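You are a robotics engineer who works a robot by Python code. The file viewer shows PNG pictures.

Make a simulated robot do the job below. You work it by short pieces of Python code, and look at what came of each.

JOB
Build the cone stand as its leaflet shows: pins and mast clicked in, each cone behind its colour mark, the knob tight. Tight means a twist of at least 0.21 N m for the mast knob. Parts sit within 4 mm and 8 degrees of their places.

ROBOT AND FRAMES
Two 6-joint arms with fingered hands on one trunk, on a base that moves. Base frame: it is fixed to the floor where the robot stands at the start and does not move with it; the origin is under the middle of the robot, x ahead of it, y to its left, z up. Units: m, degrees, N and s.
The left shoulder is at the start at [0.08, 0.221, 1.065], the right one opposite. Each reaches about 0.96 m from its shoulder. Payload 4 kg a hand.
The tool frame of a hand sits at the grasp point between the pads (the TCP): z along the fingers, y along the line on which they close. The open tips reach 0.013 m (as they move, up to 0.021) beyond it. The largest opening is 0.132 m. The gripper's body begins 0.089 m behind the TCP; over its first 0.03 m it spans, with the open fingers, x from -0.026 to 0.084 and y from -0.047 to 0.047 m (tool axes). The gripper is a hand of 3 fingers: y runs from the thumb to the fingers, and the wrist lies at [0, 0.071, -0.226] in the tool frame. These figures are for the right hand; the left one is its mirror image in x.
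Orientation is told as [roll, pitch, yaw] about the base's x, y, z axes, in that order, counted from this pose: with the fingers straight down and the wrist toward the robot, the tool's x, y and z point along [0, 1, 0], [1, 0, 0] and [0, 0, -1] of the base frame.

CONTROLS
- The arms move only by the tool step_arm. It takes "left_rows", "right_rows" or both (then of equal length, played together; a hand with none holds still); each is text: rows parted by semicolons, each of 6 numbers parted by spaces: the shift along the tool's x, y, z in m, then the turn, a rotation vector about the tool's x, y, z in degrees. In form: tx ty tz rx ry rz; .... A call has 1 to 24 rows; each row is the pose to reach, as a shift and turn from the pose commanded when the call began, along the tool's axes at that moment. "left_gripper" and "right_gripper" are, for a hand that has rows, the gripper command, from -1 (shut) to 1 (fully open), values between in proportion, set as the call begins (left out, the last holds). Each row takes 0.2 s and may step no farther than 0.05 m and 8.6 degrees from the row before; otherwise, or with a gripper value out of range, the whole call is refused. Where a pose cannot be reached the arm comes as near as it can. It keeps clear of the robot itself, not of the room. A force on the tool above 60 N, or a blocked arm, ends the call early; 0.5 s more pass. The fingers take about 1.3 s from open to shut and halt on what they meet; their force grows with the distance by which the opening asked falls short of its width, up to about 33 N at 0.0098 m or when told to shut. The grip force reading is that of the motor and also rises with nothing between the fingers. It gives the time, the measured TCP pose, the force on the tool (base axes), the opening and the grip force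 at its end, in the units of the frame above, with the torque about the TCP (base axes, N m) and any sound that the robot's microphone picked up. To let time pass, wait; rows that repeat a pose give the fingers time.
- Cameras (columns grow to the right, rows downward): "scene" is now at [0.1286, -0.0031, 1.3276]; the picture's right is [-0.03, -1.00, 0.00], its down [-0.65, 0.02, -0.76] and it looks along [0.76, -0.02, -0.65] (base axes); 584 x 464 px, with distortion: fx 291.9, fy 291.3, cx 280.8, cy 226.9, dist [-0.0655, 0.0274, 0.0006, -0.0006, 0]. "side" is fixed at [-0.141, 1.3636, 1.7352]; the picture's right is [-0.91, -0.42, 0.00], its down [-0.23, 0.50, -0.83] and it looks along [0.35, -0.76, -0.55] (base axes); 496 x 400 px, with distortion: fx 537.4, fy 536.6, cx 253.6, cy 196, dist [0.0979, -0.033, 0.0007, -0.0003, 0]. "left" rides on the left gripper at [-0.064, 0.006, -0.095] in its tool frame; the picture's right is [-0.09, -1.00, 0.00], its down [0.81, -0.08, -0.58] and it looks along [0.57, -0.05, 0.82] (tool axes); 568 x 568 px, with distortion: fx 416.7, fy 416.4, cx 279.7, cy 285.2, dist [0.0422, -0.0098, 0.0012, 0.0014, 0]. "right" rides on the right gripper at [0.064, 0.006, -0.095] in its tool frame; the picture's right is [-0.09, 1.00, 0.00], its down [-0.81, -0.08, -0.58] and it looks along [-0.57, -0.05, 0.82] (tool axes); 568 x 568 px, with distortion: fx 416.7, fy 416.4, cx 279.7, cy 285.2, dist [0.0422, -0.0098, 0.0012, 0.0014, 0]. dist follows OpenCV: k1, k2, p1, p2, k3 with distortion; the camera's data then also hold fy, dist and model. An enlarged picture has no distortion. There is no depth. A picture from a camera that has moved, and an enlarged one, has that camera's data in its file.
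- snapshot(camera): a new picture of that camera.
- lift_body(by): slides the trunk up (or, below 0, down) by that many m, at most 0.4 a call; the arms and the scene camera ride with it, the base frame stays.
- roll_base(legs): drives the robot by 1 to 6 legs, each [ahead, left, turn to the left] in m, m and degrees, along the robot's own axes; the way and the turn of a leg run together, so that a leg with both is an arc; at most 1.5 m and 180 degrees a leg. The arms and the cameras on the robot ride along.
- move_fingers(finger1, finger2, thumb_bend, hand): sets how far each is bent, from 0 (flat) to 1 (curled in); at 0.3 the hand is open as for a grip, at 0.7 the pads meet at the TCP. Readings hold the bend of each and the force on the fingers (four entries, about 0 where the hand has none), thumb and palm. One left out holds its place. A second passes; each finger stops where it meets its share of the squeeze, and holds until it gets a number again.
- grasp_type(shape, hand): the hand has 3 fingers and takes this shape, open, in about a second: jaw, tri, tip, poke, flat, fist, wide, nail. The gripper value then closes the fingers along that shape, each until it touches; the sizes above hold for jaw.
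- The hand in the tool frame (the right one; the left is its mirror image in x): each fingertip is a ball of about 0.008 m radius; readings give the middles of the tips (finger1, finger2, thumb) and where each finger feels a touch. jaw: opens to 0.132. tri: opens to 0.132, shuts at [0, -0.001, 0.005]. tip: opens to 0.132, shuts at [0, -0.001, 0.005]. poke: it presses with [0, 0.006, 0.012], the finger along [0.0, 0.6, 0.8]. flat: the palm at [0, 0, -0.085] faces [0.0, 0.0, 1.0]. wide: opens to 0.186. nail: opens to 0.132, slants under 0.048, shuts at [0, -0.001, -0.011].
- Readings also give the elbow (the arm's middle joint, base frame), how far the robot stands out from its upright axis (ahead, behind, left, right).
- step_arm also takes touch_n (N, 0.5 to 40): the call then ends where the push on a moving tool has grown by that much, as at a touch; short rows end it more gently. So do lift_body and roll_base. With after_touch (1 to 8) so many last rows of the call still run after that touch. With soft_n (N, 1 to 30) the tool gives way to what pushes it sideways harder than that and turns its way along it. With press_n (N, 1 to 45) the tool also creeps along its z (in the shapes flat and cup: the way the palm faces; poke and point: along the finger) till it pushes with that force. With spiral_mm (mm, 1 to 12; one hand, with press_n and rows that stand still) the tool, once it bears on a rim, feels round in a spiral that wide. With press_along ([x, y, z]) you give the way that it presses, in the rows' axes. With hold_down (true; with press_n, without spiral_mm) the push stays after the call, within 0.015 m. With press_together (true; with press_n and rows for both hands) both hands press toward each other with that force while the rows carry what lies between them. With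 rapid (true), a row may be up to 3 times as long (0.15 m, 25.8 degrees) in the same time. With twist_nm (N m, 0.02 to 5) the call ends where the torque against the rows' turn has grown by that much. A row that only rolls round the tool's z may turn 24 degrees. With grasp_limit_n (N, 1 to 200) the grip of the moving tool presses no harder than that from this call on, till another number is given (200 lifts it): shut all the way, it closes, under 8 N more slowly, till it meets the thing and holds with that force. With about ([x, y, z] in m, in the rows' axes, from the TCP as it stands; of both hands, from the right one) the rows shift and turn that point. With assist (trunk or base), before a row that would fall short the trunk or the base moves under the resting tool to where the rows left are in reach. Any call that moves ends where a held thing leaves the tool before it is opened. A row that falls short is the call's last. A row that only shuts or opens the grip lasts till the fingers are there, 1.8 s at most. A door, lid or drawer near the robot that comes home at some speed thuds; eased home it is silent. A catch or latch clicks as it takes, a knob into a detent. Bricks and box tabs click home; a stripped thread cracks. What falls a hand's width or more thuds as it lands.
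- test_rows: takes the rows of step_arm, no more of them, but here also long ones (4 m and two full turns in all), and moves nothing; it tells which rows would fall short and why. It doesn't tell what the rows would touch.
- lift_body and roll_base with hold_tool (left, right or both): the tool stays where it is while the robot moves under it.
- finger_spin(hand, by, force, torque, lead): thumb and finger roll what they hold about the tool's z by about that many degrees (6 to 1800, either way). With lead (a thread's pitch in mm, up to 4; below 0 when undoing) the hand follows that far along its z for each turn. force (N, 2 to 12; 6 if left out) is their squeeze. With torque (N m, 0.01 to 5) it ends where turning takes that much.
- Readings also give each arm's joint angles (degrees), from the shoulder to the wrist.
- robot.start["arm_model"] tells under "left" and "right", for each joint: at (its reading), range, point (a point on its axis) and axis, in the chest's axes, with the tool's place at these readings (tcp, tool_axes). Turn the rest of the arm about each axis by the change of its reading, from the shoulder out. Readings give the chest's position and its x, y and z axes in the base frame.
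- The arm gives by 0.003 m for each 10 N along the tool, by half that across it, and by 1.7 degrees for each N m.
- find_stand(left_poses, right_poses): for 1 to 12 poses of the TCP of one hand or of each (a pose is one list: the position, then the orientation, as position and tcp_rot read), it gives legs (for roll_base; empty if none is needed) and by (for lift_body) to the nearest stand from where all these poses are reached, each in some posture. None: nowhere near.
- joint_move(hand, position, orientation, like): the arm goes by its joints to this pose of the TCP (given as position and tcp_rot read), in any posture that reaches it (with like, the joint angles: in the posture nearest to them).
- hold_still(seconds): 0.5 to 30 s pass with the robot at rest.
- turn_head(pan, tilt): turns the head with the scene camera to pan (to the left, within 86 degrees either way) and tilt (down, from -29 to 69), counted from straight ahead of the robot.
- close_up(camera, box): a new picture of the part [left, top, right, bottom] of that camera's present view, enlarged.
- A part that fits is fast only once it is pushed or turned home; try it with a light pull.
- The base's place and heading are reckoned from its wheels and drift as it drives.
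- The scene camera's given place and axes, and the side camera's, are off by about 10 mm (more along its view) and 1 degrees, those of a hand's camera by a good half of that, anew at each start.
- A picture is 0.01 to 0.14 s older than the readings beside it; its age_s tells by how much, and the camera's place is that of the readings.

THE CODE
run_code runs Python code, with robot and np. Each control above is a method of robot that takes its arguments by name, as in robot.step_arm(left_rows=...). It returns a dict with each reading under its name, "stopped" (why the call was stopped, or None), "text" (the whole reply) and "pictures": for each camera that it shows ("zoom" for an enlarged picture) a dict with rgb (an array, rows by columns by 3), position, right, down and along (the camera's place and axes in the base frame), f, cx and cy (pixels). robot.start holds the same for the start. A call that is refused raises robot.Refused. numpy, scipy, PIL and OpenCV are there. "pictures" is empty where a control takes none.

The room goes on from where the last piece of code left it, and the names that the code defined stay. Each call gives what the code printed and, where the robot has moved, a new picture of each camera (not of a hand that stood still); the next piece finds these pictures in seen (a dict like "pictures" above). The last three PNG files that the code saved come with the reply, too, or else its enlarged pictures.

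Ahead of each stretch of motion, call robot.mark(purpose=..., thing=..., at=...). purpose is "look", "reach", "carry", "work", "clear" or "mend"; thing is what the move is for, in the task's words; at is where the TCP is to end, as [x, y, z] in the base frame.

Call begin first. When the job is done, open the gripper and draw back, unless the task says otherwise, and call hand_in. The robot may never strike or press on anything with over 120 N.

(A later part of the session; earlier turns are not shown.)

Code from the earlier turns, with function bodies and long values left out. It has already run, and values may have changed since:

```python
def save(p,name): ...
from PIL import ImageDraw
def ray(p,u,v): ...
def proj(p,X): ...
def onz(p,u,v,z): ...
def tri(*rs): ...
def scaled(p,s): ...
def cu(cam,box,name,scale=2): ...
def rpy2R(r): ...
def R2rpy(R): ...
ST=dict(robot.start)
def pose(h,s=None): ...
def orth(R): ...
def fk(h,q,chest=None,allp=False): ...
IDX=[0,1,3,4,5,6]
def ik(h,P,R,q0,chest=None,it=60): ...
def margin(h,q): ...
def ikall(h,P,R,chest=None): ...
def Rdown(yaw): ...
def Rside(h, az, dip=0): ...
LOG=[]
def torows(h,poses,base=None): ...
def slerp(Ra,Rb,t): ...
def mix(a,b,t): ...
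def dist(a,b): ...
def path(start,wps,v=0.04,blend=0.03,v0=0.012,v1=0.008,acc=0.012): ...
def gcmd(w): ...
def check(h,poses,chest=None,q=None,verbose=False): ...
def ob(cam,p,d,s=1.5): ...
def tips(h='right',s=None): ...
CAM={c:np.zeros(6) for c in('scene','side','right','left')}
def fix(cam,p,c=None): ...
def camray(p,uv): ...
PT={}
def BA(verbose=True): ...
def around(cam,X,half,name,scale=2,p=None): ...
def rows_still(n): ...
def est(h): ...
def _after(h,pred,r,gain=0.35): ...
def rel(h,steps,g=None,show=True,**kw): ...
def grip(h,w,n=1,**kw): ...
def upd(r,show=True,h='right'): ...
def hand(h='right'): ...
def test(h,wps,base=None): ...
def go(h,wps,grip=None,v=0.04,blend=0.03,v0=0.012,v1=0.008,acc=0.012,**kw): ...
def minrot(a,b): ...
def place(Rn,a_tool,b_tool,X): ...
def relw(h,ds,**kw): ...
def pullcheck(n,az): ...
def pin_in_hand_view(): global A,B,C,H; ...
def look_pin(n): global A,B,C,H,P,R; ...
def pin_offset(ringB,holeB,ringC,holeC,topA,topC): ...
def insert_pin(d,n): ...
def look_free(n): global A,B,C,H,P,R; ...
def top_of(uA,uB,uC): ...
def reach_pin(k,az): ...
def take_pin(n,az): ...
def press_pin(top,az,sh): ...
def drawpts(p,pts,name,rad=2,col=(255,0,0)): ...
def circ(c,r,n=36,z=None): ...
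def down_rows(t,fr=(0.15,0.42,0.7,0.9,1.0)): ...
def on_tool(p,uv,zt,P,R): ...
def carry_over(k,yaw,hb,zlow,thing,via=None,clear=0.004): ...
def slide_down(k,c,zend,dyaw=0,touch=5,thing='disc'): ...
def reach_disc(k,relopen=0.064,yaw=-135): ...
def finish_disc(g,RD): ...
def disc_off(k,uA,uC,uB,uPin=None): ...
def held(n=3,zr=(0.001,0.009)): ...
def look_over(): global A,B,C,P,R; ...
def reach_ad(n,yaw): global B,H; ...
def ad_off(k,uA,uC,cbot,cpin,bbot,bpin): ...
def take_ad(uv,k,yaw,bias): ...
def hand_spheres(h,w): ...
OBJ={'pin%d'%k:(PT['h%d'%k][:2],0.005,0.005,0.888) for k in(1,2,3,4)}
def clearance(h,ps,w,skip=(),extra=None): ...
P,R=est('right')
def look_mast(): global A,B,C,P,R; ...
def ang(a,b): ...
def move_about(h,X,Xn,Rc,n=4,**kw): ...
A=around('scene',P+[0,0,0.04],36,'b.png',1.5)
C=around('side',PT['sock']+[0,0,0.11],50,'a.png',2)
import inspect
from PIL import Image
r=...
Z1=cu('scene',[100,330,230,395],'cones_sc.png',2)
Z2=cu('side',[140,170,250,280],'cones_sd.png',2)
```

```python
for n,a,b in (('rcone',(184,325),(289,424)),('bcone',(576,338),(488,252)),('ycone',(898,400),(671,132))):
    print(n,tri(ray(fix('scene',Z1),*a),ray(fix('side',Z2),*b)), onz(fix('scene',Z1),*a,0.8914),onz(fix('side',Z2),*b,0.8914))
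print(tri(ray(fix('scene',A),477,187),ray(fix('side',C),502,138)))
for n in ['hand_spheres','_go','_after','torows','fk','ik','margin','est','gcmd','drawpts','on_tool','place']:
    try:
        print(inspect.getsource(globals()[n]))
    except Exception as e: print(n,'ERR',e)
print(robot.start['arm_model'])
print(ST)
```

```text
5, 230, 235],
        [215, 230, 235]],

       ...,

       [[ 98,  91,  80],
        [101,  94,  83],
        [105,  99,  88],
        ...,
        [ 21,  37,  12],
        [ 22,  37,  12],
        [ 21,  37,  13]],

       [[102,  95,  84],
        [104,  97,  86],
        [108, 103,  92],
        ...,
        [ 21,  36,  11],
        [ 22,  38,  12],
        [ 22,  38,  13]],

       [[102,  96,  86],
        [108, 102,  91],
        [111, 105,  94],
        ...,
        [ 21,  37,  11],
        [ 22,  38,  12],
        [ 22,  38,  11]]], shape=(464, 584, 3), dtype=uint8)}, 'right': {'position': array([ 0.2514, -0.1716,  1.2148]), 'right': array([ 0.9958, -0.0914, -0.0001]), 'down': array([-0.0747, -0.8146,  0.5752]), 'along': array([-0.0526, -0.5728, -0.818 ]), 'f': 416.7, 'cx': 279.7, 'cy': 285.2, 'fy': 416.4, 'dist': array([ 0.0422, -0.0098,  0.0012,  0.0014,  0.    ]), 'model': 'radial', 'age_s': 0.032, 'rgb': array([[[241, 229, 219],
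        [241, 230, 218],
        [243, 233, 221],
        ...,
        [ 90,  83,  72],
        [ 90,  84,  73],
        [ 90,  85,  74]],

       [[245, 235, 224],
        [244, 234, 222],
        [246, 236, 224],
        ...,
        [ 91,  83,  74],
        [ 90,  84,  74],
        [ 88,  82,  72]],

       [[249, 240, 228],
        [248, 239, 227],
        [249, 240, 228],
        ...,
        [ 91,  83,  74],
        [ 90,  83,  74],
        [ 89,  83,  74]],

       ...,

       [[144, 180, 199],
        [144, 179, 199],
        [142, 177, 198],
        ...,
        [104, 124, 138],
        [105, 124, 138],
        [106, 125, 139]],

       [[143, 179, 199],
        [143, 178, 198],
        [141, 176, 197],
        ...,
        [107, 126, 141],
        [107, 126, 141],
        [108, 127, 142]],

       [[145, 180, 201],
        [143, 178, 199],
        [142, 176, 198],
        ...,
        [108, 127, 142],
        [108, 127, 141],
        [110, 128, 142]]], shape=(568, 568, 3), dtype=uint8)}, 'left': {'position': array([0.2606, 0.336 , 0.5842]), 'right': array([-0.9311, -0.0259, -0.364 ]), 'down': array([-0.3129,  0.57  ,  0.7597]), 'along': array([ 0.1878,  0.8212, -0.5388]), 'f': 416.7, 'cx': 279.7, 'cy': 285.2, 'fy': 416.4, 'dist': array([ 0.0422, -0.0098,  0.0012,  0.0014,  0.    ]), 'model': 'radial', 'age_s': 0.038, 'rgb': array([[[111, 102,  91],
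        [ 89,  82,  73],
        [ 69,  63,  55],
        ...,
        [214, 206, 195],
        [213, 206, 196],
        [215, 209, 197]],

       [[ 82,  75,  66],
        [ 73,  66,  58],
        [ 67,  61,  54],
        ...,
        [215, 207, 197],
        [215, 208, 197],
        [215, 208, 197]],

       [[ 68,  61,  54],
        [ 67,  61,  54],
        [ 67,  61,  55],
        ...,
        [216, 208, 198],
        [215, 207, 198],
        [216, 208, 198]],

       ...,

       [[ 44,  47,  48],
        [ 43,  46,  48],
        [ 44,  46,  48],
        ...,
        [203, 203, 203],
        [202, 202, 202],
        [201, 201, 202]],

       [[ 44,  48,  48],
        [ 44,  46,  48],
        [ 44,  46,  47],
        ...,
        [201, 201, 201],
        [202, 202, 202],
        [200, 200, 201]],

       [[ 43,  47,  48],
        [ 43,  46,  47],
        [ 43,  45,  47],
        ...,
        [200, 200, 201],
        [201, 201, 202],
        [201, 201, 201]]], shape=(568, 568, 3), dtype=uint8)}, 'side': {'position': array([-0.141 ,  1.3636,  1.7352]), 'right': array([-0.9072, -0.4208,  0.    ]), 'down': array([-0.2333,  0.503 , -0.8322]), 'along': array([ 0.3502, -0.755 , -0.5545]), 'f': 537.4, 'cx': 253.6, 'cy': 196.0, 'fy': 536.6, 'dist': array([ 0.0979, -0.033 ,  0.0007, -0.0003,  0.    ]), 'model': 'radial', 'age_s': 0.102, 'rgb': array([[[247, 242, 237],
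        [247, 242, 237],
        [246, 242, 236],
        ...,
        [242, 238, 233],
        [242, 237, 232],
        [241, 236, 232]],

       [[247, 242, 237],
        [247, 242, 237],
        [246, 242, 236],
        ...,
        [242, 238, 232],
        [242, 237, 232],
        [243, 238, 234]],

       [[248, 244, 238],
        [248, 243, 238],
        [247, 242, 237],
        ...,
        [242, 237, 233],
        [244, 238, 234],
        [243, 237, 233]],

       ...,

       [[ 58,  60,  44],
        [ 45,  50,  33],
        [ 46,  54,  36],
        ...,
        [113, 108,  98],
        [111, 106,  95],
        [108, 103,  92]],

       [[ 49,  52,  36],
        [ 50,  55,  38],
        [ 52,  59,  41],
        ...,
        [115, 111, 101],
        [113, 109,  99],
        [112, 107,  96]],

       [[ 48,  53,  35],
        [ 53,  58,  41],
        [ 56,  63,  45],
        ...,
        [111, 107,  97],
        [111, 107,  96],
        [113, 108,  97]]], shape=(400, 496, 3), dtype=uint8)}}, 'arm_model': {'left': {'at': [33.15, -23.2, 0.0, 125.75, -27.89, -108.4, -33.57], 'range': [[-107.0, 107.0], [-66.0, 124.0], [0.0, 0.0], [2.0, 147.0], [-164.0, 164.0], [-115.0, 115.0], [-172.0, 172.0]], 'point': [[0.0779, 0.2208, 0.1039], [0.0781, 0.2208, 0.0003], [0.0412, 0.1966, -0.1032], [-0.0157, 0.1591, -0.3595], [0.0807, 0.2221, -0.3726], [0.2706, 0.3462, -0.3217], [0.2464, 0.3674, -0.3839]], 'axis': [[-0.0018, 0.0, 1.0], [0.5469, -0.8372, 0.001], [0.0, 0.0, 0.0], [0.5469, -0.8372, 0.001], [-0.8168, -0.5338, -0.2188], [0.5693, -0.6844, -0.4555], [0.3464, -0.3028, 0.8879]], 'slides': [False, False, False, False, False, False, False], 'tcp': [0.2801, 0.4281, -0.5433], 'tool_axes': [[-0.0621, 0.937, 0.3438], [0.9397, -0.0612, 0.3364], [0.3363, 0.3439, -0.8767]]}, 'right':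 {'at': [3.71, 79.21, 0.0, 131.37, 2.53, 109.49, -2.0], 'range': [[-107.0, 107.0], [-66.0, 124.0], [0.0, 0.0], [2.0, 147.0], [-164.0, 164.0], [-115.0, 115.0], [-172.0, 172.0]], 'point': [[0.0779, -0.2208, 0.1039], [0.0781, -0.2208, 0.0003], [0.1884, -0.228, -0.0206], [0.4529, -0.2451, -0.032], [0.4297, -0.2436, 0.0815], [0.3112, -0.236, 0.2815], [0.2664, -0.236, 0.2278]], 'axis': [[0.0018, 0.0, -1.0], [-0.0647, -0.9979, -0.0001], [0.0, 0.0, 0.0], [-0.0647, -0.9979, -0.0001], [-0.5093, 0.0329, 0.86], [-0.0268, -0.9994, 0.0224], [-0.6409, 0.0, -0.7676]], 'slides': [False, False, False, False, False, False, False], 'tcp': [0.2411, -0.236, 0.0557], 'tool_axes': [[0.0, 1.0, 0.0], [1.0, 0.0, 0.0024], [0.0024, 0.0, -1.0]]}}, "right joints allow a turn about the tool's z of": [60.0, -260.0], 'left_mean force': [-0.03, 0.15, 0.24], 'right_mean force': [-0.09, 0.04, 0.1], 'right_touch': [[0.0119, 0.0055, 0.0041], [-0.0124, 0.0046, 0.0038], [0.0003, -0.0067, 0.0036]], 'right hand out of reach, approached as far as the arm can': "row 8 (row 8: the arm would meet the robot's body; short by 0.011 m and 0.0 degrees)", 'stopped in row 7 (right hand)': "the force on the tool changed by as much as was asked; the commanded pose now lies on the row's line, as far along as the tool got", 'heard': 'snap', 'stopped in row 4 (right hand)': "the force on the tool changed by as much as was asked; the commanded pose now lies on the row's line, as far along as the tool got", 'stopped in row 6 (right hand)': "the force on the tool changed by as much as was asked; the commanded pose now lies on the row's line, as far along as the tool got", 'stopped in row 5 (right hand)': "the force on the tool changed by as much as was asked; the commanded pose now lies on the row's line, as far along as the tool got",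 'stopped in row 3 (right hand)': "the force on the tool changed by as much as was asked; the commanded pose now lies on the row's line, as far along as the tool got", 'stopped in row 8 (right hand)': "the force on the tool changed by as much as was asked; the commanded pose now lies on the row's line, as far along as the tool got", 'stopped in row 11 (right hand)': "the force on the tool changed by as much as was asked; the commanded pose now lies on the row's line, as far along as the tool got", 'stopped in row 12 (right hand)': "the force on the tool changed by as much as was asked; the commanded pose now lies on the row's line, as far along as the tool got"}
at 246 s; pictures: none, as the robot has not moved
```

```python
for n,a,b in (('rcone',(184,325),(289,424)),('bcone',(576,338),(488,252)),('ycone',(898,400),(671,132))):
    print(n,tri(ray(fix('scene',Z1),*a),ray(fix('side',Z2),*b)), onz(fix('scene',Z1),*a,0.8914),onz(fix('side',Z2),*b,0.8914))
print(tri(ray(fix('scene',A),477,187),ray(fix('side',C),502,138)))
print({k:v for k,v in LOG[-1].items() if k not in('pictures','text')})
```

```text
rcone (array([0.5208, 0.4449, 0.8916]), [0.1, 0.1]) [0.5209 0.445  0.8914] [0.5209 0.4448 0.8914]
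bcone (array([0.5118, 0.3191, 0.8912]), [0.3, 0.3]) [0.512  0.3191 0.8914] [0.5113 0.3194 0.8914]
ycone (array([0.4882, 0.2137, 0.8913]), [0.2, 0.2]) [0.4884 0.2137 0.8914] [0.4879 0.214  0.8914]
(array([ 0.5527, -0.2465,  1.0335]), [0.1, 0.1])
{'stopped': "stopped in row 4 (right hand): the force on the tool changed by as much as was asked; the commanded pose now lies on the row's line, as far along as the tool got", 'clock': 245.5, 'left_position': [0.2816, 0.4295, 0.8487], 'left_tcp_rot': [21.4, -19.4, -3.7], 'left_force': [-0.1, 0.9, 0.0], 'left_wrist_torque': [0.0, 0.02, 0.02], 'left_opening': 0.1319, 'left_grasp_force': 0.1, 'left_shape': 'jaw', 'left_bend': [0.3, 0.3, 0.3], 'left_finger forces': [0.0, 0.0, 0.1, 0.0, 0.0, 0.0], 'left_fingertips': [[-0.0122, 0.0738, 0.0054], [0.0126, 0.0733, 0.0052], [-0.0002, -0.0754, 0.0042]], 'left_joint angles': [33.1, -23.1, 0.0, 125.7, -28.0, -108.5, -33.6], 'left_elbow': [-0.0132, 0.1617, 1.0328], 'right_position': [0.5479, -0.247, 0.941], 'right_tcp_rot': [91.0, 0.0, -97.5], 'right_force': [-2.8, -2.4, -3.2], 'right_wrist_torque': [0.0, -0.02, 0.02], 'right_opening': 0.0087, 'right_grasp_force': 18.2, 'right_shape': 'jaw', 'right_bend': [0.69, 0.69, 0.67], 'right_finger forces': [9.9, 8.1, 0.1, 0.0, 16.4, 0.1], 'right_fingertips': [[0.0116, 0.0112, 0.0049], [-0.012, 0.0113, 0.005], [0.0004, -0.0128, 0.0022]], 'right_touch': [[0.0119, 0.0055, 0.0041], [-0.0124, 0.0046, 0.0038], [0.0003, -0.0067, 0.0036]], 'right_joint angles': [16.0, -19.3, 0.0, 100.5, 98.7, -49.3, -13.0], 'right_elbow': [-0.0025, -0.1974, 1.0295], "right joints allow a turn about the tool's z of": [60.0, -260.0], 'trunk travel left (down, up)': [-0.646, 0.194], 'robot x, y, heading': [-0.0002, 0.0008, 0.1], 'stands out': [0.566, 0.29, 0.447, 0.348], 'chest position':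 [0.0005, 0.0004, 1.3936], 'chest axes': [[1.0, 0.0001, -0.0007], [-0.0001, 1.0, 0.0001], [0.0007, -0.0001, 1.0]], 'head pan, tilt': [-1.8, 40.3], 'stopped in row 4 (right hand)': "the force on the tool changed by as much as was asked; the commanded pose now lies on the row's line, as far along as the tool got"}
at 246 s; pictures: none, as the robot has not moved
```

```python
PT['rcone']=np.array([0.5208,0.4449,0.8914]); PT['bcone']=np.array([0.5117,0.3190,0.8914]); PT['ycone']=np.array([0.4883,0.2136,0.8914]); PT['stud']=np.array([0.5527,-0.2465,1.0335])
OBJ['mast']=(np.array([0.5525,-0.2463]),0.0085,0.0085,1.034)
for n in('rcone','bcone','ycone'): OBJ[n]=(PT[n][:2].copy(),0.027,0.017,0.892)
P,R=pose('right')
def grid(p,P,R,plane,name,off=0):
    im=Image.fromarray(p['rgb']).copy(); d=ImageDraw.Draw(im)
    for a in np.arange(-0.06,0.1001,0.02):
        for z in np.arange(-0.24,0.021,0.02):
            X=P+R@(np.array([a,off,z]) if plane=='x' else np.array([off,a,z]))
            u,v=proj(p,X)[0]; c=(255,255,0) if abs(a)<1e-6 else (255,0,0)
            if abs(z+0.1)<1e-6 or abs(z)<1e-6: c=(0,255,255)
            d.ellipse([u-2,v-2,u+2,v+2],fill=c)
    im.save(name)
H1=around('scene',P+R@[0,0.02,-0.11],60,'h1.png'); grid(fix('scene',H1),P,R,'y','h1.png')
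H2=around('side',P+R@[0,0.02,-0.11],50,'h2.png'); grid(fix('side',H2),P,R,'x','h2.png')
Pl,Rl=pose('left')
H3=around('side',Pl+Rl@[0,0.02,-0.11],75,'h3.png')
```

```text
at 246 s; pictures: h1.png, h2.png, h3.png
```

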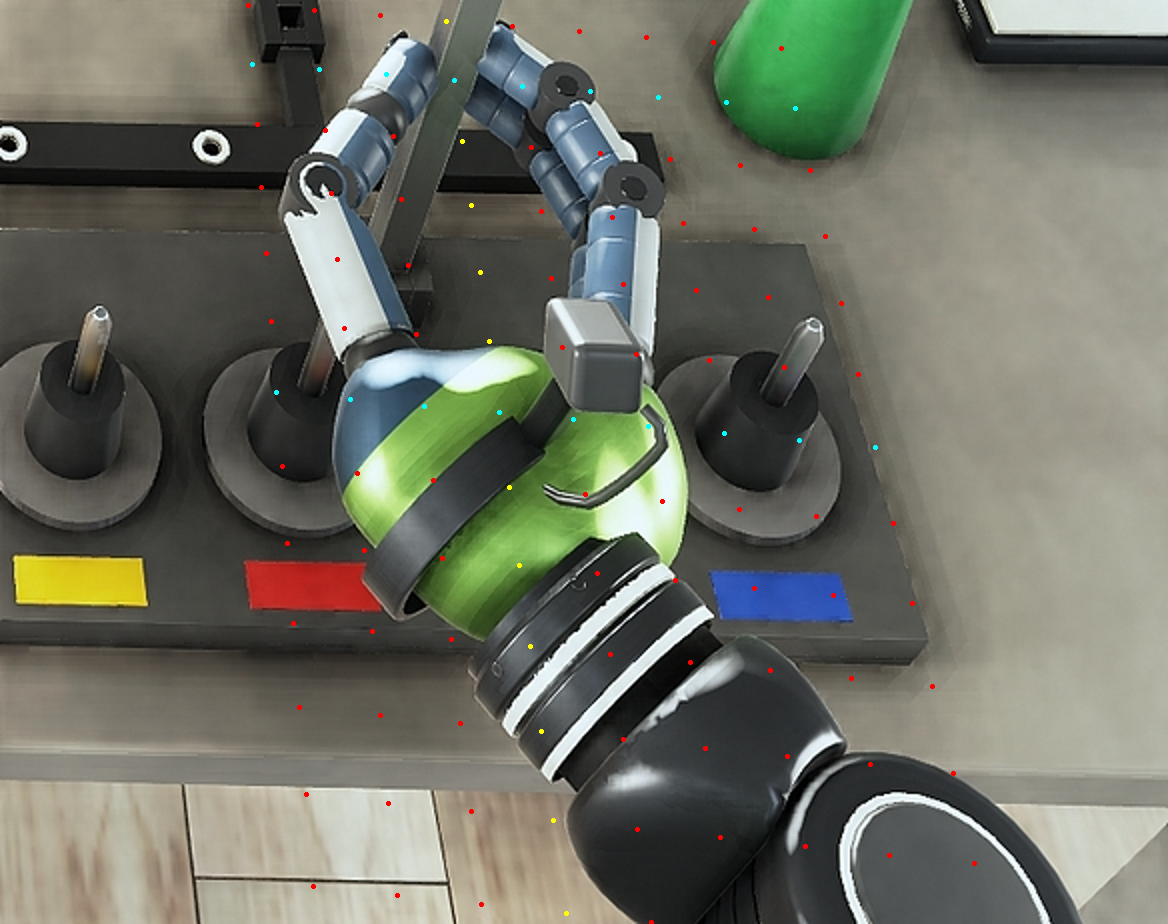

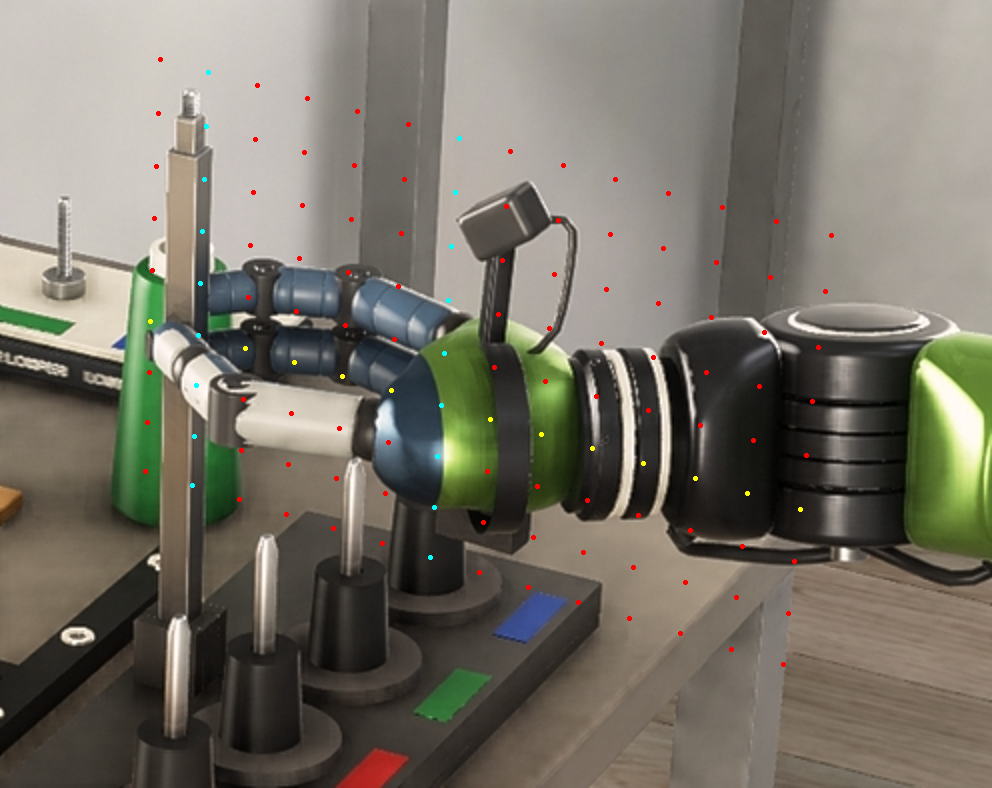

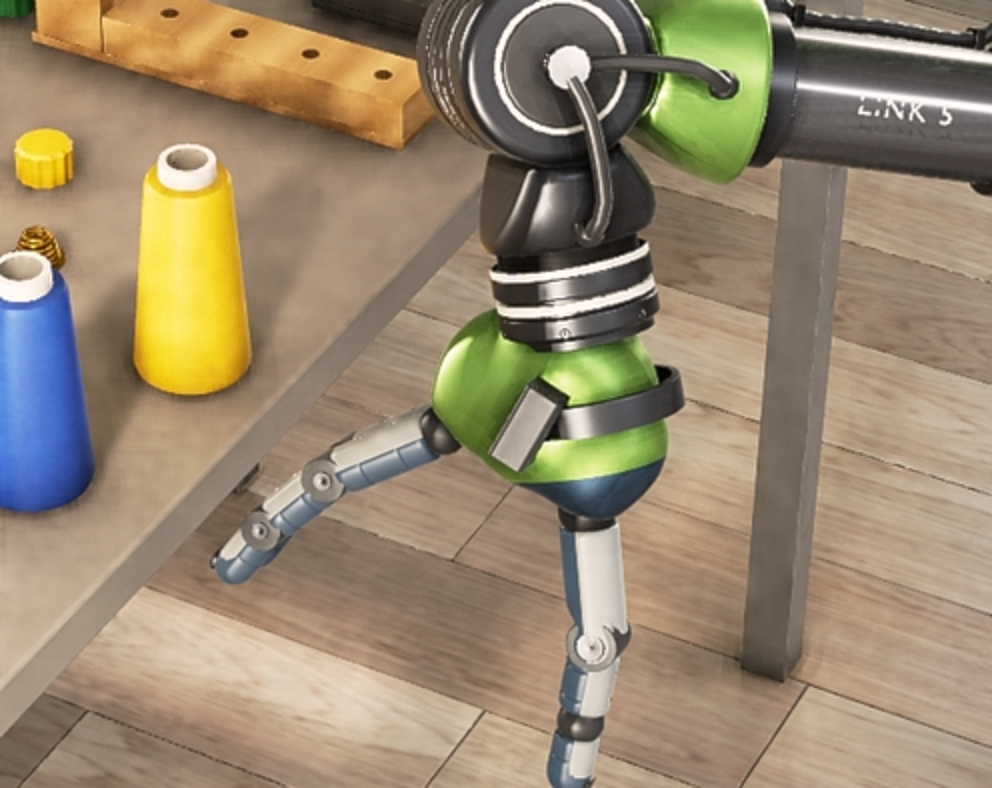

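```python
def hand_spheres(h,w):
    t=w/2+0.0088; s=(t-0.0215)/(0.074-0.0215)
    dip=np.array([0.0344+s*0.038,-0.0132-0.005*s]); pip=np.array([0.0454+s*0.02,-0.0447-0.006*s]); mcp=np.array([0.03,-0.088]); tip=np.array([t,0.005])
    S=[]
    for x,sg in((0.012,1),(-0.012,1),(0,-1)):
        for a,b,r in((tip,dip,0.0088),(dip,pip,0.0105),(pip,mcp,0.0115)):
            for f in np.linspace(0,1,4): q=a+(b-a)*f; S.append([x,sg*q[0],q[1],r])
    S+=[[0,-0.019,-0.112,0.029],[0,0.022,-0.112,0.029],[0,0,-0.112,0.029],[0,0,-0.135,0.031],[0,-0.013,-0.14,0.031],[0,0.03,-0.175,0.035],[0,0.05,-0.205,0.04],[0,0.071,-0.226,0.055],
        [0.068,0.006,-0.097,0.017],[0.076,0.006,-0.108,0.017],[0.045,0.006,-0.108,0.009],[0.05,0.012,-0.13,0.006],[-0.038,0.018,-0.105,0.016],[-0.038,0.005,-0.12,0.016]]
    S=np.array(S)
    if h=='left': S[:,0]*=-1
    return S
def placed(n,k):
    c=PT['h%d'%k][:2].copy(); OBJ[n]=(c,0.0293,0.018,0.907); OBJ[n+'t']=(c,0.0125,0.0125,0.917)
def clr(h,ps,w,q,chest=None,skip=()):
    q0,c0=ST[h+'_joint angles'],ST['chest position']
    ST[h+'_joint angles']=q
    if chest is not None: ST['chest position']=chest
    try: return clearance(h,ps,w,skip)
    finally: ST[h+'_joint angles'],ST['chest position']=q0,c0
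def fam(h,P,R,chest=None,sgn=-1):
    o=[q for q in ikall(h,P,R,chest) if q[5]*sgn>0]
    return o[0] if o else None
ZG=0.872; ZP=ZG+0.0255
OB0=dict(OBJ)
for cz in (1.3936,1.45):
  ch=[0.0005,0.0004,cz]; print('chest',cz)
  for yaw in (-80,-90,-100,-110,-120,-135):
    R=Rdown(yaw); out=[]
    for P in (np.r_[PT['green'][:2],ZG],np.r_[PT['h3'][:2],ZG+0.115],np.r_[PT['h3'][:2],ZP]):
        q=fam('right',P,R,ch); out.append(None if q is None else (np.round(q[IDX]).astype(int).tolist(),round(margin('right',q))))
    print(yaw,out, None if q is None else clr('right',[(P+[0,0,dz],R) for dz in(0,0.03,0.06,0.09)],0.05,q,ch,skip=('pin3','green')))
```

```text
chest 1.3936
-80 [([26, 43, 45, 34, -110, 60], 5), ([17, 17, 107, 51, -132, 97], -17), ([17, 12, 98, 43, -123, 84], -8)] {'pin2': (0.0251, 0, 25), 'pin4': (0.0216, 0, 13), 'mast': (0.0058, 0, 44)}
-90 [([26, 40, 50, 37, -107, 70], 8), ([17, 16, 110, 50, -127, 104], -12), ([17, 11, 101, 44, -117, 92], -2)] {'pin2': (0.0233, 0, 28), 'pin4': (0.0238, 0, 16), 'mast': (0.0168, 1, 44)}
-100 [([27, 38, 55, 39, -102, 79], 13), ([18, 14, 112, 48, -122, 111], -7), ([18, 9, 103, 43, -112, 99], 3)] {'pin2': (0.0237, 0, 28), 'pin4': (0.0228, 0, 1), 'mast': (0.0152, 0, 36)}
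-110 [([27, 35, 59, 40, -98, 88], 17), ([18, 13, 114, 46, -116, 117], -1), ([18, 7, 105, 42, -106, 107], 9)] {'pin2': (0.0262, 0, 25), 'pin4': (0.0213, 0, 1), 'mast': (0.0124, 0, 36)}
-120 [([27, 33, 63, 40, -93, 96], 22), ([17, 11, 117, 42, -111, 124], 4), ([17, 5, 108, 40, -100, 114], 15)] {'pin4': (0.0222, 0, 1), 'mast': (0.01, 0, 36)}
-135 [([27, 83, -45, 62, -43, 59], -47), ([17, 9, 120, 36, -104, 135], 11), ([17, 3, 111, 34, -91, 126], 24)] {'pin4': (0.0275, 0, 1), 'mast': (-0.0016, 0, 32)}
chest 1.45
-80 [([26, 50, 23, 32, -97, 51], 18), ([17, 14, 102, 46, -127, 88], -12), ([17, 11, 91, 40, -116, 77], -1)] {'pin2': (0.0251, 0, 25), 'pin4': (0.0216, 0, 13), 'mast': (0.0058, 0, 44)}
-90 [([26, 64, -9, 36, -78, 49], -11), ([17, 12, 104, 46, -121, 96], -6), ([17, 9, 93, 41, -111, 85], 4)] {'pin2': (0.0233, 0, 28), 'pin4': (0.0238, 0, 16), 'mast': (0.0168, 1, 44)}
-100 [([27, 40, 41, 38, -93, 72], 22), ([18, 11, 107, 45, -115, 103], 0), ([18, 7, 96, 41, -105, 93], 10)] {'pin2': (0.0237, 0, 28), 'pin4': (0.0228, 0, 1), 'mast': (0.0152, 0, 36)}
-110 [([27, 37, 47, 40, -89, 81], 26), ([18, 9, 109, 43, -110, 110], 5), ([18, 5, 98, 41, -99, 100], 16)] {'pin2': (0.0262, 0, 25), 'pin4': (0.0213, 0, 1), 'mast': (0.0124, 0, 36)}
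-120 [([27, 34, 52, 40, -85, 90], 30), ([17, 7, 111, 40, -104, 118], 11), ([17, 4, 100, 39, -93, 108], 22)] {'pin4': (0.0222, 0, 1), 'mast': (0.01, 0, 36)}
-135 [([27, 30, 59, 39, -77, 103], 38), ([17, 5, 114, 35, -96, 129], 19), ([17, 1, 103, 35, -84, 121], 31)] {'pin4': (0.0275, 0, 1), 'mast': (-0.0016, 0, 32)}
at 246 s; pictures: none, as the robot has not moved
```

```python
OBJ.update(OB0)
placed('green',3)
def row(h,P,R,ch,sgn=-1):
    q=fam(h,P,R,ch,sgn); return q,(None if q is None else (np.round(q[IDX]).astype(int).tolist(),round(margin(h,q))))
for cz in (1.39,1.45):
  ch=[0.0005,0.0004,cz]; print('chest',cz)
  for n in ('bcone','rcone','ycone'):
    print(' pick',n)
    for yaw in (30,60,90,120,150,180):
        R=Rdown(yaw); print('   ',yaw,row('left',np.r_[PT[n][:2],ZG],R,ch)[1],row('left',np.r_[PT[n][:2],ZG+0.115],R,ch)[1])
  for k in (4,2,1):
    print(' place',k)
    for yaw in (45,70,90,100,110,120,135,160):
        R=Rdown(yaw); P=np.r_[PT['h%d'%k][:2],ZP]; q,t=row('left',P,R,ch)
        print('   ',yaw,row('left',P+[0,0,0.09],R,ch)[1],t,None if q is None else {a:b[0] for a,b in clr('left',[(P+[0,0,dz],R) for dz in(0,0.03,0.06,0.09)],0.05,q,ch,skip=('pin%d'%k,)).items() if b[0]<0.02})
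```

```text
chest 1.39
 pick bcone
    30 ([15, 21, 82, 15, -142, 24], -27) ([15, 26, 95, 26, -158, 36], -43)
    60 ([19, 18, 86, 34, -132, 58], -17) ([19, 24, 99, 47, -145, 76], -30)
    90 ([21, 14, 93, 42, -116, 85], -1) ([21, 20, 105, 50, -129, 100], -14)
    120 ([22, 8, 100, 40, -99, 108], 16) ([22, 15, 112, 44, -113, 121], 2)
    150 ([20, 3, 106, 30, -82, 134], 33) ([20, 10, 118, 30, -99, 143], 16)
    180 ([15, 0, 110, 10, -71, 165], 7) ([15, 8, 122, 10, -91, 168], 4)
 pick rcone
    30 ([27, 83, -44, 2, -80, 2], -46) ([27, 34, 81, 4, -155, 6], -40)
    60 ([31, 28, 71, 25, -133, 41], -18) ([31, 32, 84, 36, -148, 54], -33)
    90 ([34, 24, 78, 38, -120, 71], -5) ([34, 29, 90, 47, -133, 85], -18)
    120 ([35, 19, 86, 41, -104, 96], 11) ([35, 24, 98, 46, -117, 109], -2)
    150 ([34, 13, 94, 35, -88, 120], 27) ([34, 19, 106, 36, -102, 131], 13)
    180 ([31, 9, 99, 20, -74, 149], 23) ([31, 15, 111, 19, -91, 156], 16)
 pick ycone
    30 ([3, 15, 92, 27, -140, 42], -25) ([3, 20, 104, 43, -155, 61], -40)
    60 ([7, 11, 96, 40, -127, 72], -12) ([7, 17, 108, 52, -139, 90], -24)
    90 ([9, 6, 103, 43, -110, 96], 5) ([9, 13, 115, 49, -123, 111], -8)
    120 ([8, 1, 109, 37, -92, 119], 23) ([8, 8, 121, 39, -108, 131], 7)
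    150 ([5, -3, 114, 22, -77, 147], 25) ([5, 4, 126, 21, -96, 154], 18)
    180 ([-1, -5, 115, -1, -71, -179], -7) ([-1, 3, 128, -1, -91, -179], -7)
 place 4
    45 None None None
    70 ([-49, 54, 43, 35, -78, 118], 37) None None
    90 ([-50, 50, 53, 26, -71, 139], 33) ([-50, 50, 36, 29, -57, 131], 34) {'green': 0.0021, 'greent': 0.0054}
    100 ([-51, 48, 56, 19, -69, 150], 22) ([-51, 48, 41, 22, -55, 144], 28) {'green': -0.0002, 'greent': 0.003}
    110 ([-52, 47, 58, 12, -67, 161], 11) ([-52, 47, 44, 14, -52, 157], 15) {'green': 0.0007, 'greent': 0.0043}
    120 ([-53, 46, 59, 5, -66, 173], -1) ([-53, 46, 45, 6, -51, 172], 0) {'green': 0.0045, 'greent': 0.0088}
    135 ([-55, 47, 59, -7, -66, -169], 3) ([-55, 46, 45, -8, -51, -167], 5) {'green': 0.0139, 'greent': 0.0189}
    160 ([-58, 49, 54, -24, -71, -141], 31) ([-58, 50, 37, -28, -57, -133], 35) {}
 place 2
    45 ([-39, 41, 70, 43, -109, 99], 6) ([-39, 38, 58, 40, -99, 90], 16) {'mast': -0.017}
    70 ([-39, 36, 79, 38, -97, 120], 18) ([-39, 33, 68, 38, -87, 112], 28) {'mast': 0.0007, 'green': 0.0053, 'greent': 0.0091}
    90 ([-40, 32, 84, 29, -88, 137], 27) ([-40, 29, 75, 30, -77, 130], 38) {'mast': 0.0158, 'green': 0.0015, 'greent': 0.0047}
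    100 ([-41, 31, 86, 24, -85, 146], 26) ([-41, 27, 77, 25, -73, 141], 31) {'mast': 0.0128, 'green': 0.0039, 'greent': 0.0075}
    110 ([-42, 30, 88, 18, -82, 156], 16) ([-42, 26, 79, 19, -70, 151], 21) {'mast': 0.0102, 'green': 0.0087, 'greent': 0.0128}
    120 ([-43, 29, 89, 11, -80, 165], 7) ([-43, 25, 80, 12, -67, 163], 9) {'mast': 0.0052, 'green': 0.015, 'greent': 0.0197}
    135 ([-45, 29, 90, 0, -79, -180], -8) ([-45, 25, 81, 0, -66, -180], -8) {'mast': -0.0055}
    160 ([-49, 30, 88, -18, -82, -155], 17) ([-49, 26, 79, -19, -70, -150], 22) {'mast': 0.0012}
 place 1
    45 ([-33, 34, 81, 45, -117, 98], -2) ([-33, 31, 71, 41, -107, 89], 8) {}
    70 ([-33, 30, 89, 40, -104, 118], 11) ([-33, 26, 79, 39, -94, 110], 21) {}
    90 ([-34, 27, 94, 32, -95, 134], 20) ([-34, 22, 85, 33, -83, 127], 32) {}
    100 ([-35, 25, 96, 27, -91, 143], 24) ([-35, 21, 87, 28, -79, 137], 35) {}
    110 ([-36, 24, 98, 21, -87, 152], 20) ([-36, 20, 89, 22, -75, 147], 25) {}
    120 ([-37, 23, 99, 15, -85, 161], 11) ([-37, 19, 90, 15, -72, 157], 15) {}
    135 ([-39, 23, 100, 4, -83, 175], -3) ([-39, 18, 91, 4, -70, 174], -2) {}
    160 ([-43, 23, 99, -14, -85, -161], 11) ([-43, 19, 90, -15, -72, -157], 15) {}
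chest 1.45
 pick bcone
    30 ([15, 21, 73, 13, -132, 20], -17) ([15, 23, 89, 19, -150, 28], -35)
    60 ([19, 18, 77, 30, -123, 52], -8) ([19, 20, 93, 40, -138, 66], -23)
    90 ([21, 13, 84, 39, -109, 78], 6) ([21, 16, 99, 45, -123, 92], -8)
    120 ([22, 7, 92, 39, -92, 102], 23) ([22, 11, 107, 41, -106, 114], 9)
    150 ([20, 2, 98, 31, -74, 128], 41) ([20, 6, 113, 29, -90, 138], 25)
    180 ([15, -1, 101, 11, -62, 163], 9) ([15, 3, 116, 10, -81, 167], 5)
 pick rcone
    30 ([27, 31, 57, 2, -128, 3], -13) ([27, 31, 75, 3, -147, 5], -32)
    60 ([31, 29, 60, 22, -123, 36], -8) ([31, 30, 78, 29, -140, 47], -25)
    90 ([34, 24, 68, 35, -113, 64], 2) ([34, 26, 85, 42, -127, 77], -12)
    120 ([35, 18, 77, 40, -97, 89], 18) ([35, 21, 93, 43, -111, 102], 4)
    150 ([34, 12, 85, 36, -80, 115], 35) ([34, 15, 100, 35, -95, 125], 20)
    180 ([31, 8, 91, 22, -65, 146], 26) ([31, 11, 106, 20, -82, 152], 20)
 pick ycone
    30 ([3, 14, 83, 23, -131, 36], -16) ([3, 17, 98, 33, -148, 49], -33)
    60 ([7, 10, 88, 36, -119, 65], -4) ([7, 13, 103, 45, -133, 80], -18)
    90 ([9, 5, 94, 41, -103, 89], 12) ([9, 9, 109, 45, -117, 103], -2)
    120 ([8, -1, 101, 37, -84, 113], 31) ([8, 3, 116, 37, -100, 125], 15)
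    150 ([5, -5, 105, 23, -67, 143], 29) ([5, -1, 120, 21, -86, 150], 22)
    180 ([-1, -7, 107, -1, -60, -179], -7) ([-1, -2, 122, -1, -80, -179], -7)
 place 4
    45 None None None
    70 ([-49, 56, 30, 37, -69, 111], 28) None None
    90 ([-50, 49, 44, 28, -63, 134], 38) None None
    100 ([-51, 47, 47, 21, -60, 146], 26) None None
    110 ([-52, 46, 49, 13, -58, 159], 13) ([-52, 53, 20, 19, -36, 151], 18) {'green': 0.0007, 'greent': 0.0043}
    120 ([-53, 45, 51, 5, -56, 172], 0) ([-53, 51, 24, 7, -36, 169], 3) {'green': 0.0045, 'greent': 0.0088}
    135 ([-55, 46, 50, -8, -57, -168], 4) ([-55, 52, 23, -11, -36, -163], 9) {'green': 0.0139, 'greent': 0.0189}
    160 ([-58, 49, 44, -26, -62, -137], 35) None None
 place 2
    45 ([-39, 39, 63, 41, -103, 93], 12) ([-39, 40, 46, 40, -91, 82], 24) {'mast': -0.017}
    70 ([-39, 33, 72, 37, -90, 114], 25) ([-39, 33, 58, 38, -79, 105], 36) {'mast': 0.0007, 'green': 0.0053, 'greent': 0.0091}
    90 ([-40, 30, 78, 30, -81, 133], 34) ([-40, 28, 65, 32, -69, 125], 46) {'mast': 0.0158, 'green': 0.0015, 'greent': 0.0047}
    100 ([-41, 28, 81, 24, -77, 143], 29) ([-41, 27, 68, 27, -64, 136], 36) {'mast': 0.0128, 'green': 0.0039, 'greent': 0.0075}
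    110 ([-42, 27, 82, 18, -74, 153], 19) ([-42, 25, 70, 20, -60, 148], 24) {'mast': 0.0102, 'green': 0.0087, 'greent': 0.0128}
    120 ([-43, 26, 84, 11, -72, 164], 8) ([-43, 25, 71, 13, -58, 160], 12) {'mast': 0.0052, 'green': 0.015, 'greent': 0.0197}
    135 ([-45, 26, 84, 0, -70, -180], -8) ([-45, 24, 72, 0, -56, -179], -7) {'mast': -0.0055}
    160 ([-49, 27, 82, -19, -74, -152], 20) ([-49, 26, 70, -21, -61, -147], 25) {'mast': 0.0012}
 place 1
    45 ([-33, 32, 75, 42, -110, 92], 5) ([-33, 31, 61, 40, -99, 82], 16) {}
    70 ([-33, 27, 83, 39, -97, 112], 18) ([-33, 25, 70, 39, -86, 103], 29) {}
    90 ([-34, 23, 88, 32, -87, 130], 28) ([-34, 21, 76, 34, -75, 122], 40) {}
    100 ([-35, 22, 91, 27, -83, 139], 32) ([-35, 20, 79, 29, -70, 132], 40) {}
    110 ([-36, 21, 92, 22, -79, 148], 24) ([-36, 18, 81, 23, -66, 143], 29) {}
    120 ([-37, 20, 94, 15, -76, 158], 14) ([-37, 17, 82, 16, -63, 154], 18) {}
    135 ([-39, 19, 95, 4, -74, 174], -2) ([-39, 17, 83, 4, -60, 173], -1) {}
    160 ([-43, 20, 94, -15, -76, -159], 13) ([-43, 17, 82, -16, -63, -155], 17) {}
at 246 s; pictures: none, as the robot has not moved
```

```python
OBJ.clear(); OBJ.update(OB0)
P,R=est('right'); G=PT['green'].copy(); Rg=Rdown(-112)
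ZG=0.866
wps=[(P+R@[0.008,0,-0.04],R),(np.array([0.535,-0.36,0.975]),slerp(R,Rg,0.45)),(np.r_[G[:2]+[-0.01,0.005],0.945],slerp(R,Rg,0.95)),(np.r_[G[:2],0.915],Rg)]
ps=path(est('right'),wps,0.045,[0.025,0.05,0.025],0.005,0.008,0.008)
print(len(ps),check('right',ps),clearance('right',ps[2:],0.06),clearance('right',ps[:2],0.02)); print(test('right',ps))
ch=ST['chest position']
for yaw in (-90,-100,-110,-120):
    print(yaw,row('right',np.r_[PT['bcone'][:2],ZG],Rdown(yaw),ch)[1],row('right',np.r_[PT['bcone'][:2],ZG+0.12],Rdown(yaw),ch)[1])
for yaw in (-120,-135,-150):
    print(yaw,row('right',np.r_[PT['h4'][:2],ZG+0.0255],Rdown(yaw),ch)[1],row('right',np.r_[PT['h4'][:2],ZG+0.115],Rdown(yaw),ch)[1])
```

```text
18 {'n': 18, 'margin': 11, 'err': np.float64(0.0), 'jump': 15, 'q': array([  27.,   35.,    0.,   67.,   41., -102.,   94.])} {'mast': (0.0076, 3, 24), 'green': (0.0195, 15, 24)} {'pin3': (0.0296, 0, 20), 'mast': (0.0007, 0, 24)}
right hand would fall short: row 3, 4, 5, 6, 7, 8, 9, 10 (row 3: the arm would meet the robot's body; short by 0.011 m and 1.0 degrees; another posture of the arm reaches the last pose; with assist the robot looks for a place from which the rows are in reach)
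-90 ([-47, 48, 36, 32, -56, 126], 34) ([-47, 46, 58, 27, -75, 137], 35)
-100 ([-48, 45, 40, 25, -53, 139], 33) ([-48, 45, 61, 21, -72, 148], 24)
-110 ([-49, 43, 43, 17, -50, 152], 20) ([-49, 44, 63, 14, -69, 159], 13)
-120 ([-50, 43, 45, 8, -48, 167], 5) ([-50, 43, 64, 7, -68, 170], 2)
-120 ([27, 9, 102, 41, -104, 106], 11) ([27, 14, 112, 45, -115, 117], 0)
-135 ([26, 6, 106, 38, -95, 118], 20) ([26, 11, 115, 40, -107, 127], 8)
-150 ([25, 4, 109, 32, -87, 130], 28) ([25, 9, 118, 32, -100, 138], 15)
at 246 s; pictures: scene, side
```

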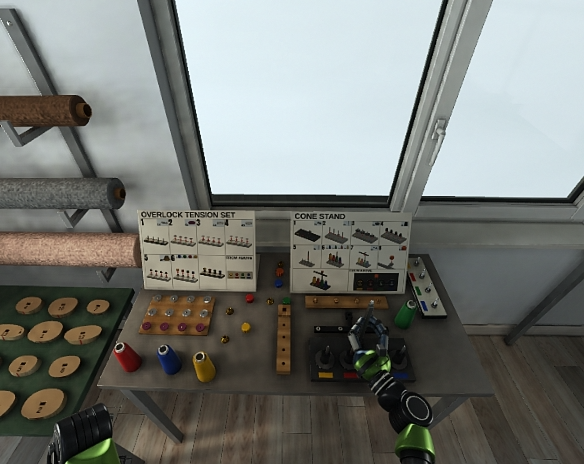

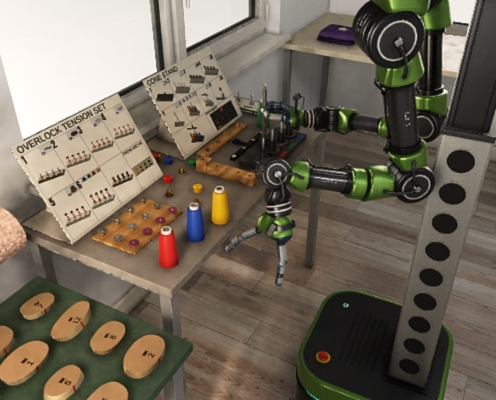

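```python
P,R=est('right'); Rg=Rdown(-115)
for (dx,dy,dz,az,dip) in ((-0.03,0,0.02,0,25),(-0.03,-0.005,0.03,5,30),(-0.03,-0.01,0.03,10,30),(-0.03,-0.01,0.03,-7,35),(-0.025,-0.005,0.04,5,40),(-0.028,-0.008,0.01,15,25)):
    wps=[(P+[dx,dy,dz],Rside('right',az,dip)),(np.array([0.545,-0.35,0.975]),Rside('right',-8,58)),(np.r_[G[:2]+[-0.01,0.005],0.945],slerp(R,Rg,0.95)),(np.r_[G[:2],0.915],Rg)]
    ps=path(est('right'),wps,0.045,[0.025,0.05,0.025],0.005,0.008,0.008)
    print((dx,dy,dz,az,dip),len(ps),check('right',ps)['margin'],clearance('right',ps[2:],0.06)); print('   ',test('right',ps)[:150])
```

```text
(-0.03, 0, 0.02, 0, 25) 18 11 {'mast': (0.0009, 5, 24), 'green': (0.0195, 15, 24)}
    every row is in reach
(-0.03, -0.005, 0.03, 5, 30) 18 11 {'mast': (0.0066, 6, 24), 'green': (0.0195, 15, 24)}
    every row is in reach
(-0.03, -0.01, 0.03, 10, 30) 19 11 {'mast': (0.0064, 6, 24), 'green': (0.0195, 16, 24)}
    every row is in reach
(-0.03, -0.01, 0.03, -7, 35) 18 11 {'mast': (0.0032, 6, 24), 'green': (0.0195, 15, 24)}
    every row is in reach
(-0.025, -0.005, 0.04, 5, 40) 19 11 {'mast': (0.0034, 7, 24), 'green': (0.0195, 16, 24)}
    every row is in reach
(-0.028, -0.008, 0.01, 15, 25) 20 11 {'mast': (0.008, 6, 24), 'green': (0.0195, 17, 24)}
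    every row is in reach
at 246 s; pictures: scene, side
```

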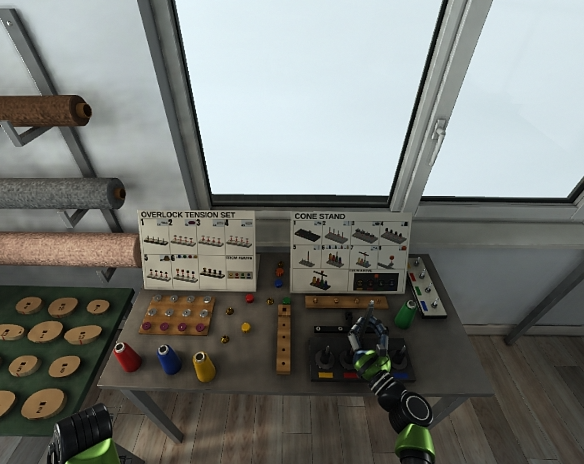

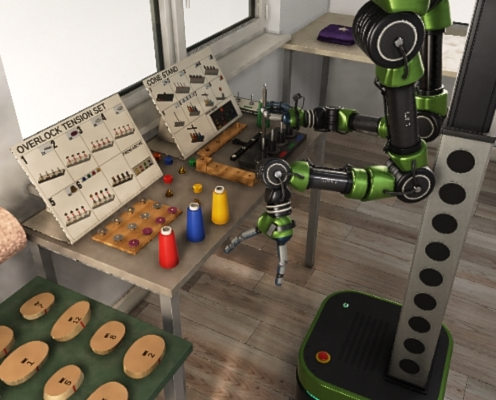

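```python
P,R=est('right'); Rg=Rdown(-115)
wps=[(P+[-0.04,-0.004,0.03],Rside('right',3,35)),(np.array([0.52,-0.335,0.98]),Rside('right',-8,56)),(np.r_[G[:2]+[-0.01,0.005],0.945],slerp(R,Rg,0.95)),(np.r_[G[:2],0.915],Rg)]
kw=dict(v=0.045,blend=[0.025,0.05,0.025],v0=0.005,acc=0.009,v1=0.008)
ps=path(est('right'),wps,**kw); c=clearance('right',ps[2:],0.06); t=test('right',ps); print(len(ps),c,t)
assert 'every row' in t and c['mast'][0]>0.01
robot.mark(purpose='clear',thing='mast',at=wps[0][0].tolist())
grip('right',0.062)
robot.mark(purpose='reach',thing='green cone',at=[G[0],G[1],ZG])
r=go('right',wps,**kw); hand()
Hc=robot.snapshot(camera='right')['pictures']['right']; q=scaled(Hc,2)
drawpts(fix('right',q),list(circ(G,0.0125))+list(circ(np.r_[G[:2],0.8813],0.018))+list(circ(np.r_[G[:2],0.782],0.027)),'g.png')
```

```text
18 {'mast': (0.017, 6, 24), 'green': (0.0195, 15, 24)} every row is in reach
t 246.9 stop: None | P [0.5482, -0.2462, 0.9426] [91.1, -0.1, -97.4] F [-0.6, 0.6, 0.1] [-0.72, -0.43, -1.22] T [0.0, 0.01, -0.02] open 0.0608 gf 0.1
t 251.5 stop: None | P [0.631, -0.4203, 0.9145] [0.1, 0.1, -114.9] F [0.6, 0.3, -0.9]  T [-0.03, -0.01, 0.02] open 0.0609 gf 0.1
{'finger forces': [0.0, 0.0, 0.1, 0.1, 0.0, 0.0], 'fingertips': [[0.0119, 0.0381, 0.0051], [-0.0114, 0.0392, 0.0052], [-0.0002, -0.0408, 0.004]], 'joint angles': [26.8, 33.8, 0.0, 68.9, 40.8, -100.8, 96.6]} chest [0.0027, 0.0003, 1.3938]
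at 252 s; pictures: scene, right, side, g.png
```

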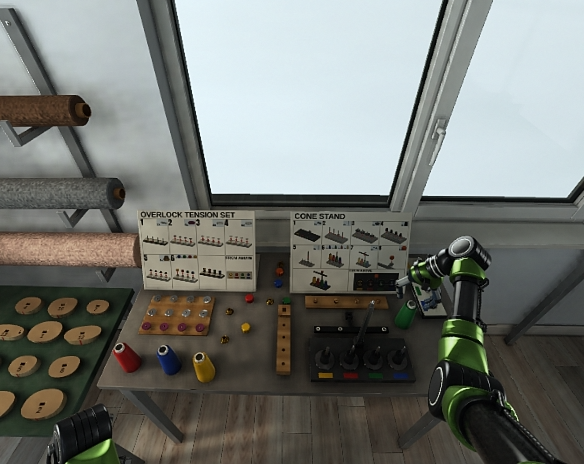

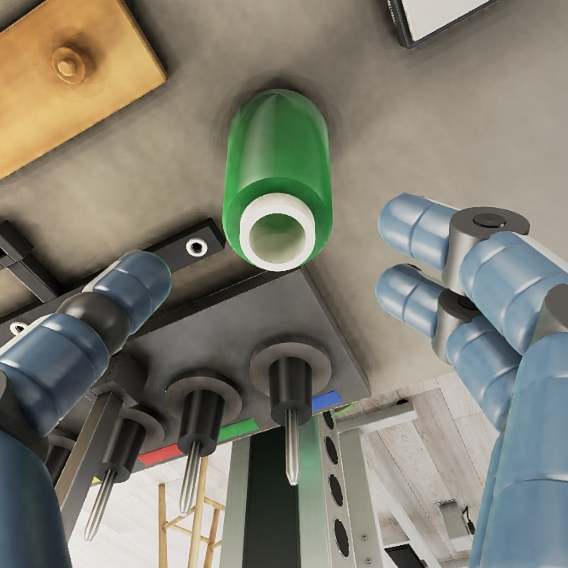

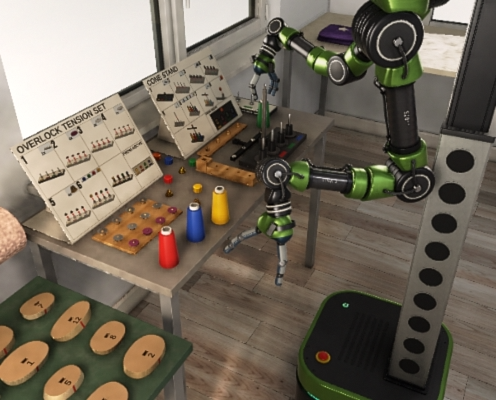

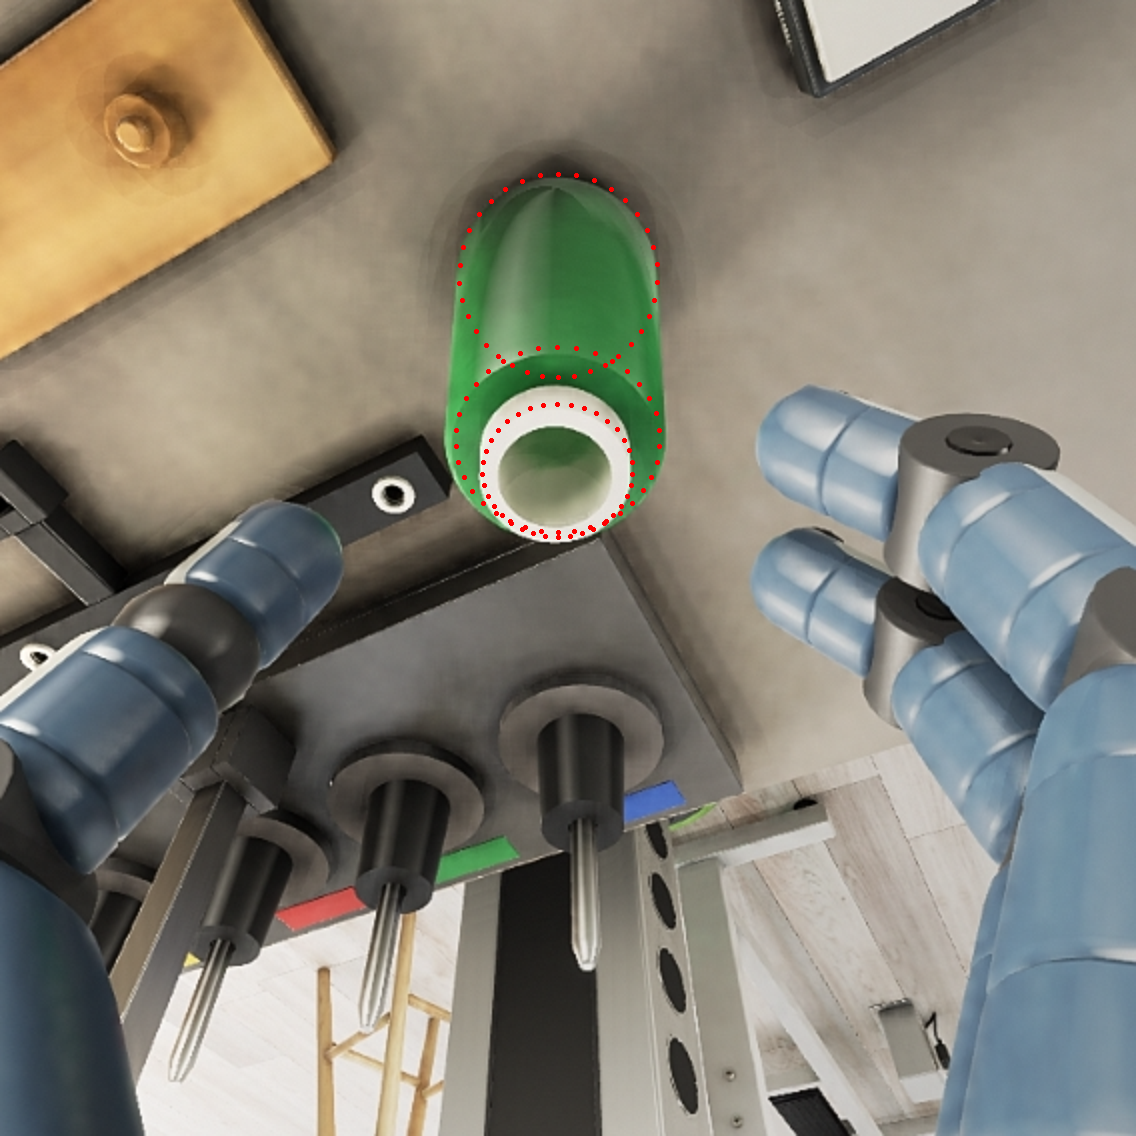

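```python
Gm=onz(fix('right',q),555.5,474,0.8914); print(Gm,Gm-G)
P,R=est('right')
tg=np.r_[Gm[:2],ZG]-Rg@[0,0.0005,0]
robot.mark(purpose='reach',thing='green cone',at=tg.tolist())
r=go('right',[(tg,Rg)],grip=0.05,v0=0.012,v1=0.005,acc=0.008)
r=grip('right',0.0,n=3,grasp_limit_n=8); hand()
Hc=robot.snapshot(camera='right')['pictures']['right']; q=scaled(Hc,2)
P,R=pose('right')
drawpts(fix('right',q),list(circ(Gm,0.013))+list(circ(np.r_[Gm[:2],0.8813],0.019))+list(circ(np.r_[Gm[:2],0.782],0.027)),'g.png')
```

```text
[ 0.6307 -0.4201  0.8914] [ 0.0002  0.0004 -0.0002]
t 252.8 stop: None | P [0.6325, -0.4198, 0.8669] [0.1, 0.1, -114.9] F [-0.1, 0.4, -0.1]  T [0.03, 0.0, 0.02] open 0.0505 gf 0.0
t 254.4 stop: None | P [0.6325, -0.4197, 0.8665] [0.1, 0.1, -114.9] F [-0.9, -0.3, 0.1] [0.05, -0.21, 0.45] T [0.0, 0.01, 0.01] open 0.0338 gf 7.6
{'finger forces': [4.0, 3.7, 0.0, 0.0, 7.4, 0.0], 'fingertips': [[0.0123, 0.0254, 0.0058], [-0.0119, 0.0253, 0.0052], [0.0004, -0.0256, 0.0033]], 'touch': [[0.0098, 0.0202, 0.0055], [-0.0089, 0.0192, 0.0064], [0.0013, -0.0191, 0.0038]], 'joint angles': [26.7, 33.4, 0.0, 61.5, 40.1, -94.8, 91.6]} chest [0.0027, 0.0002, 1.3938]
at 254 s; pictures: scene, right, side, g.png
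```

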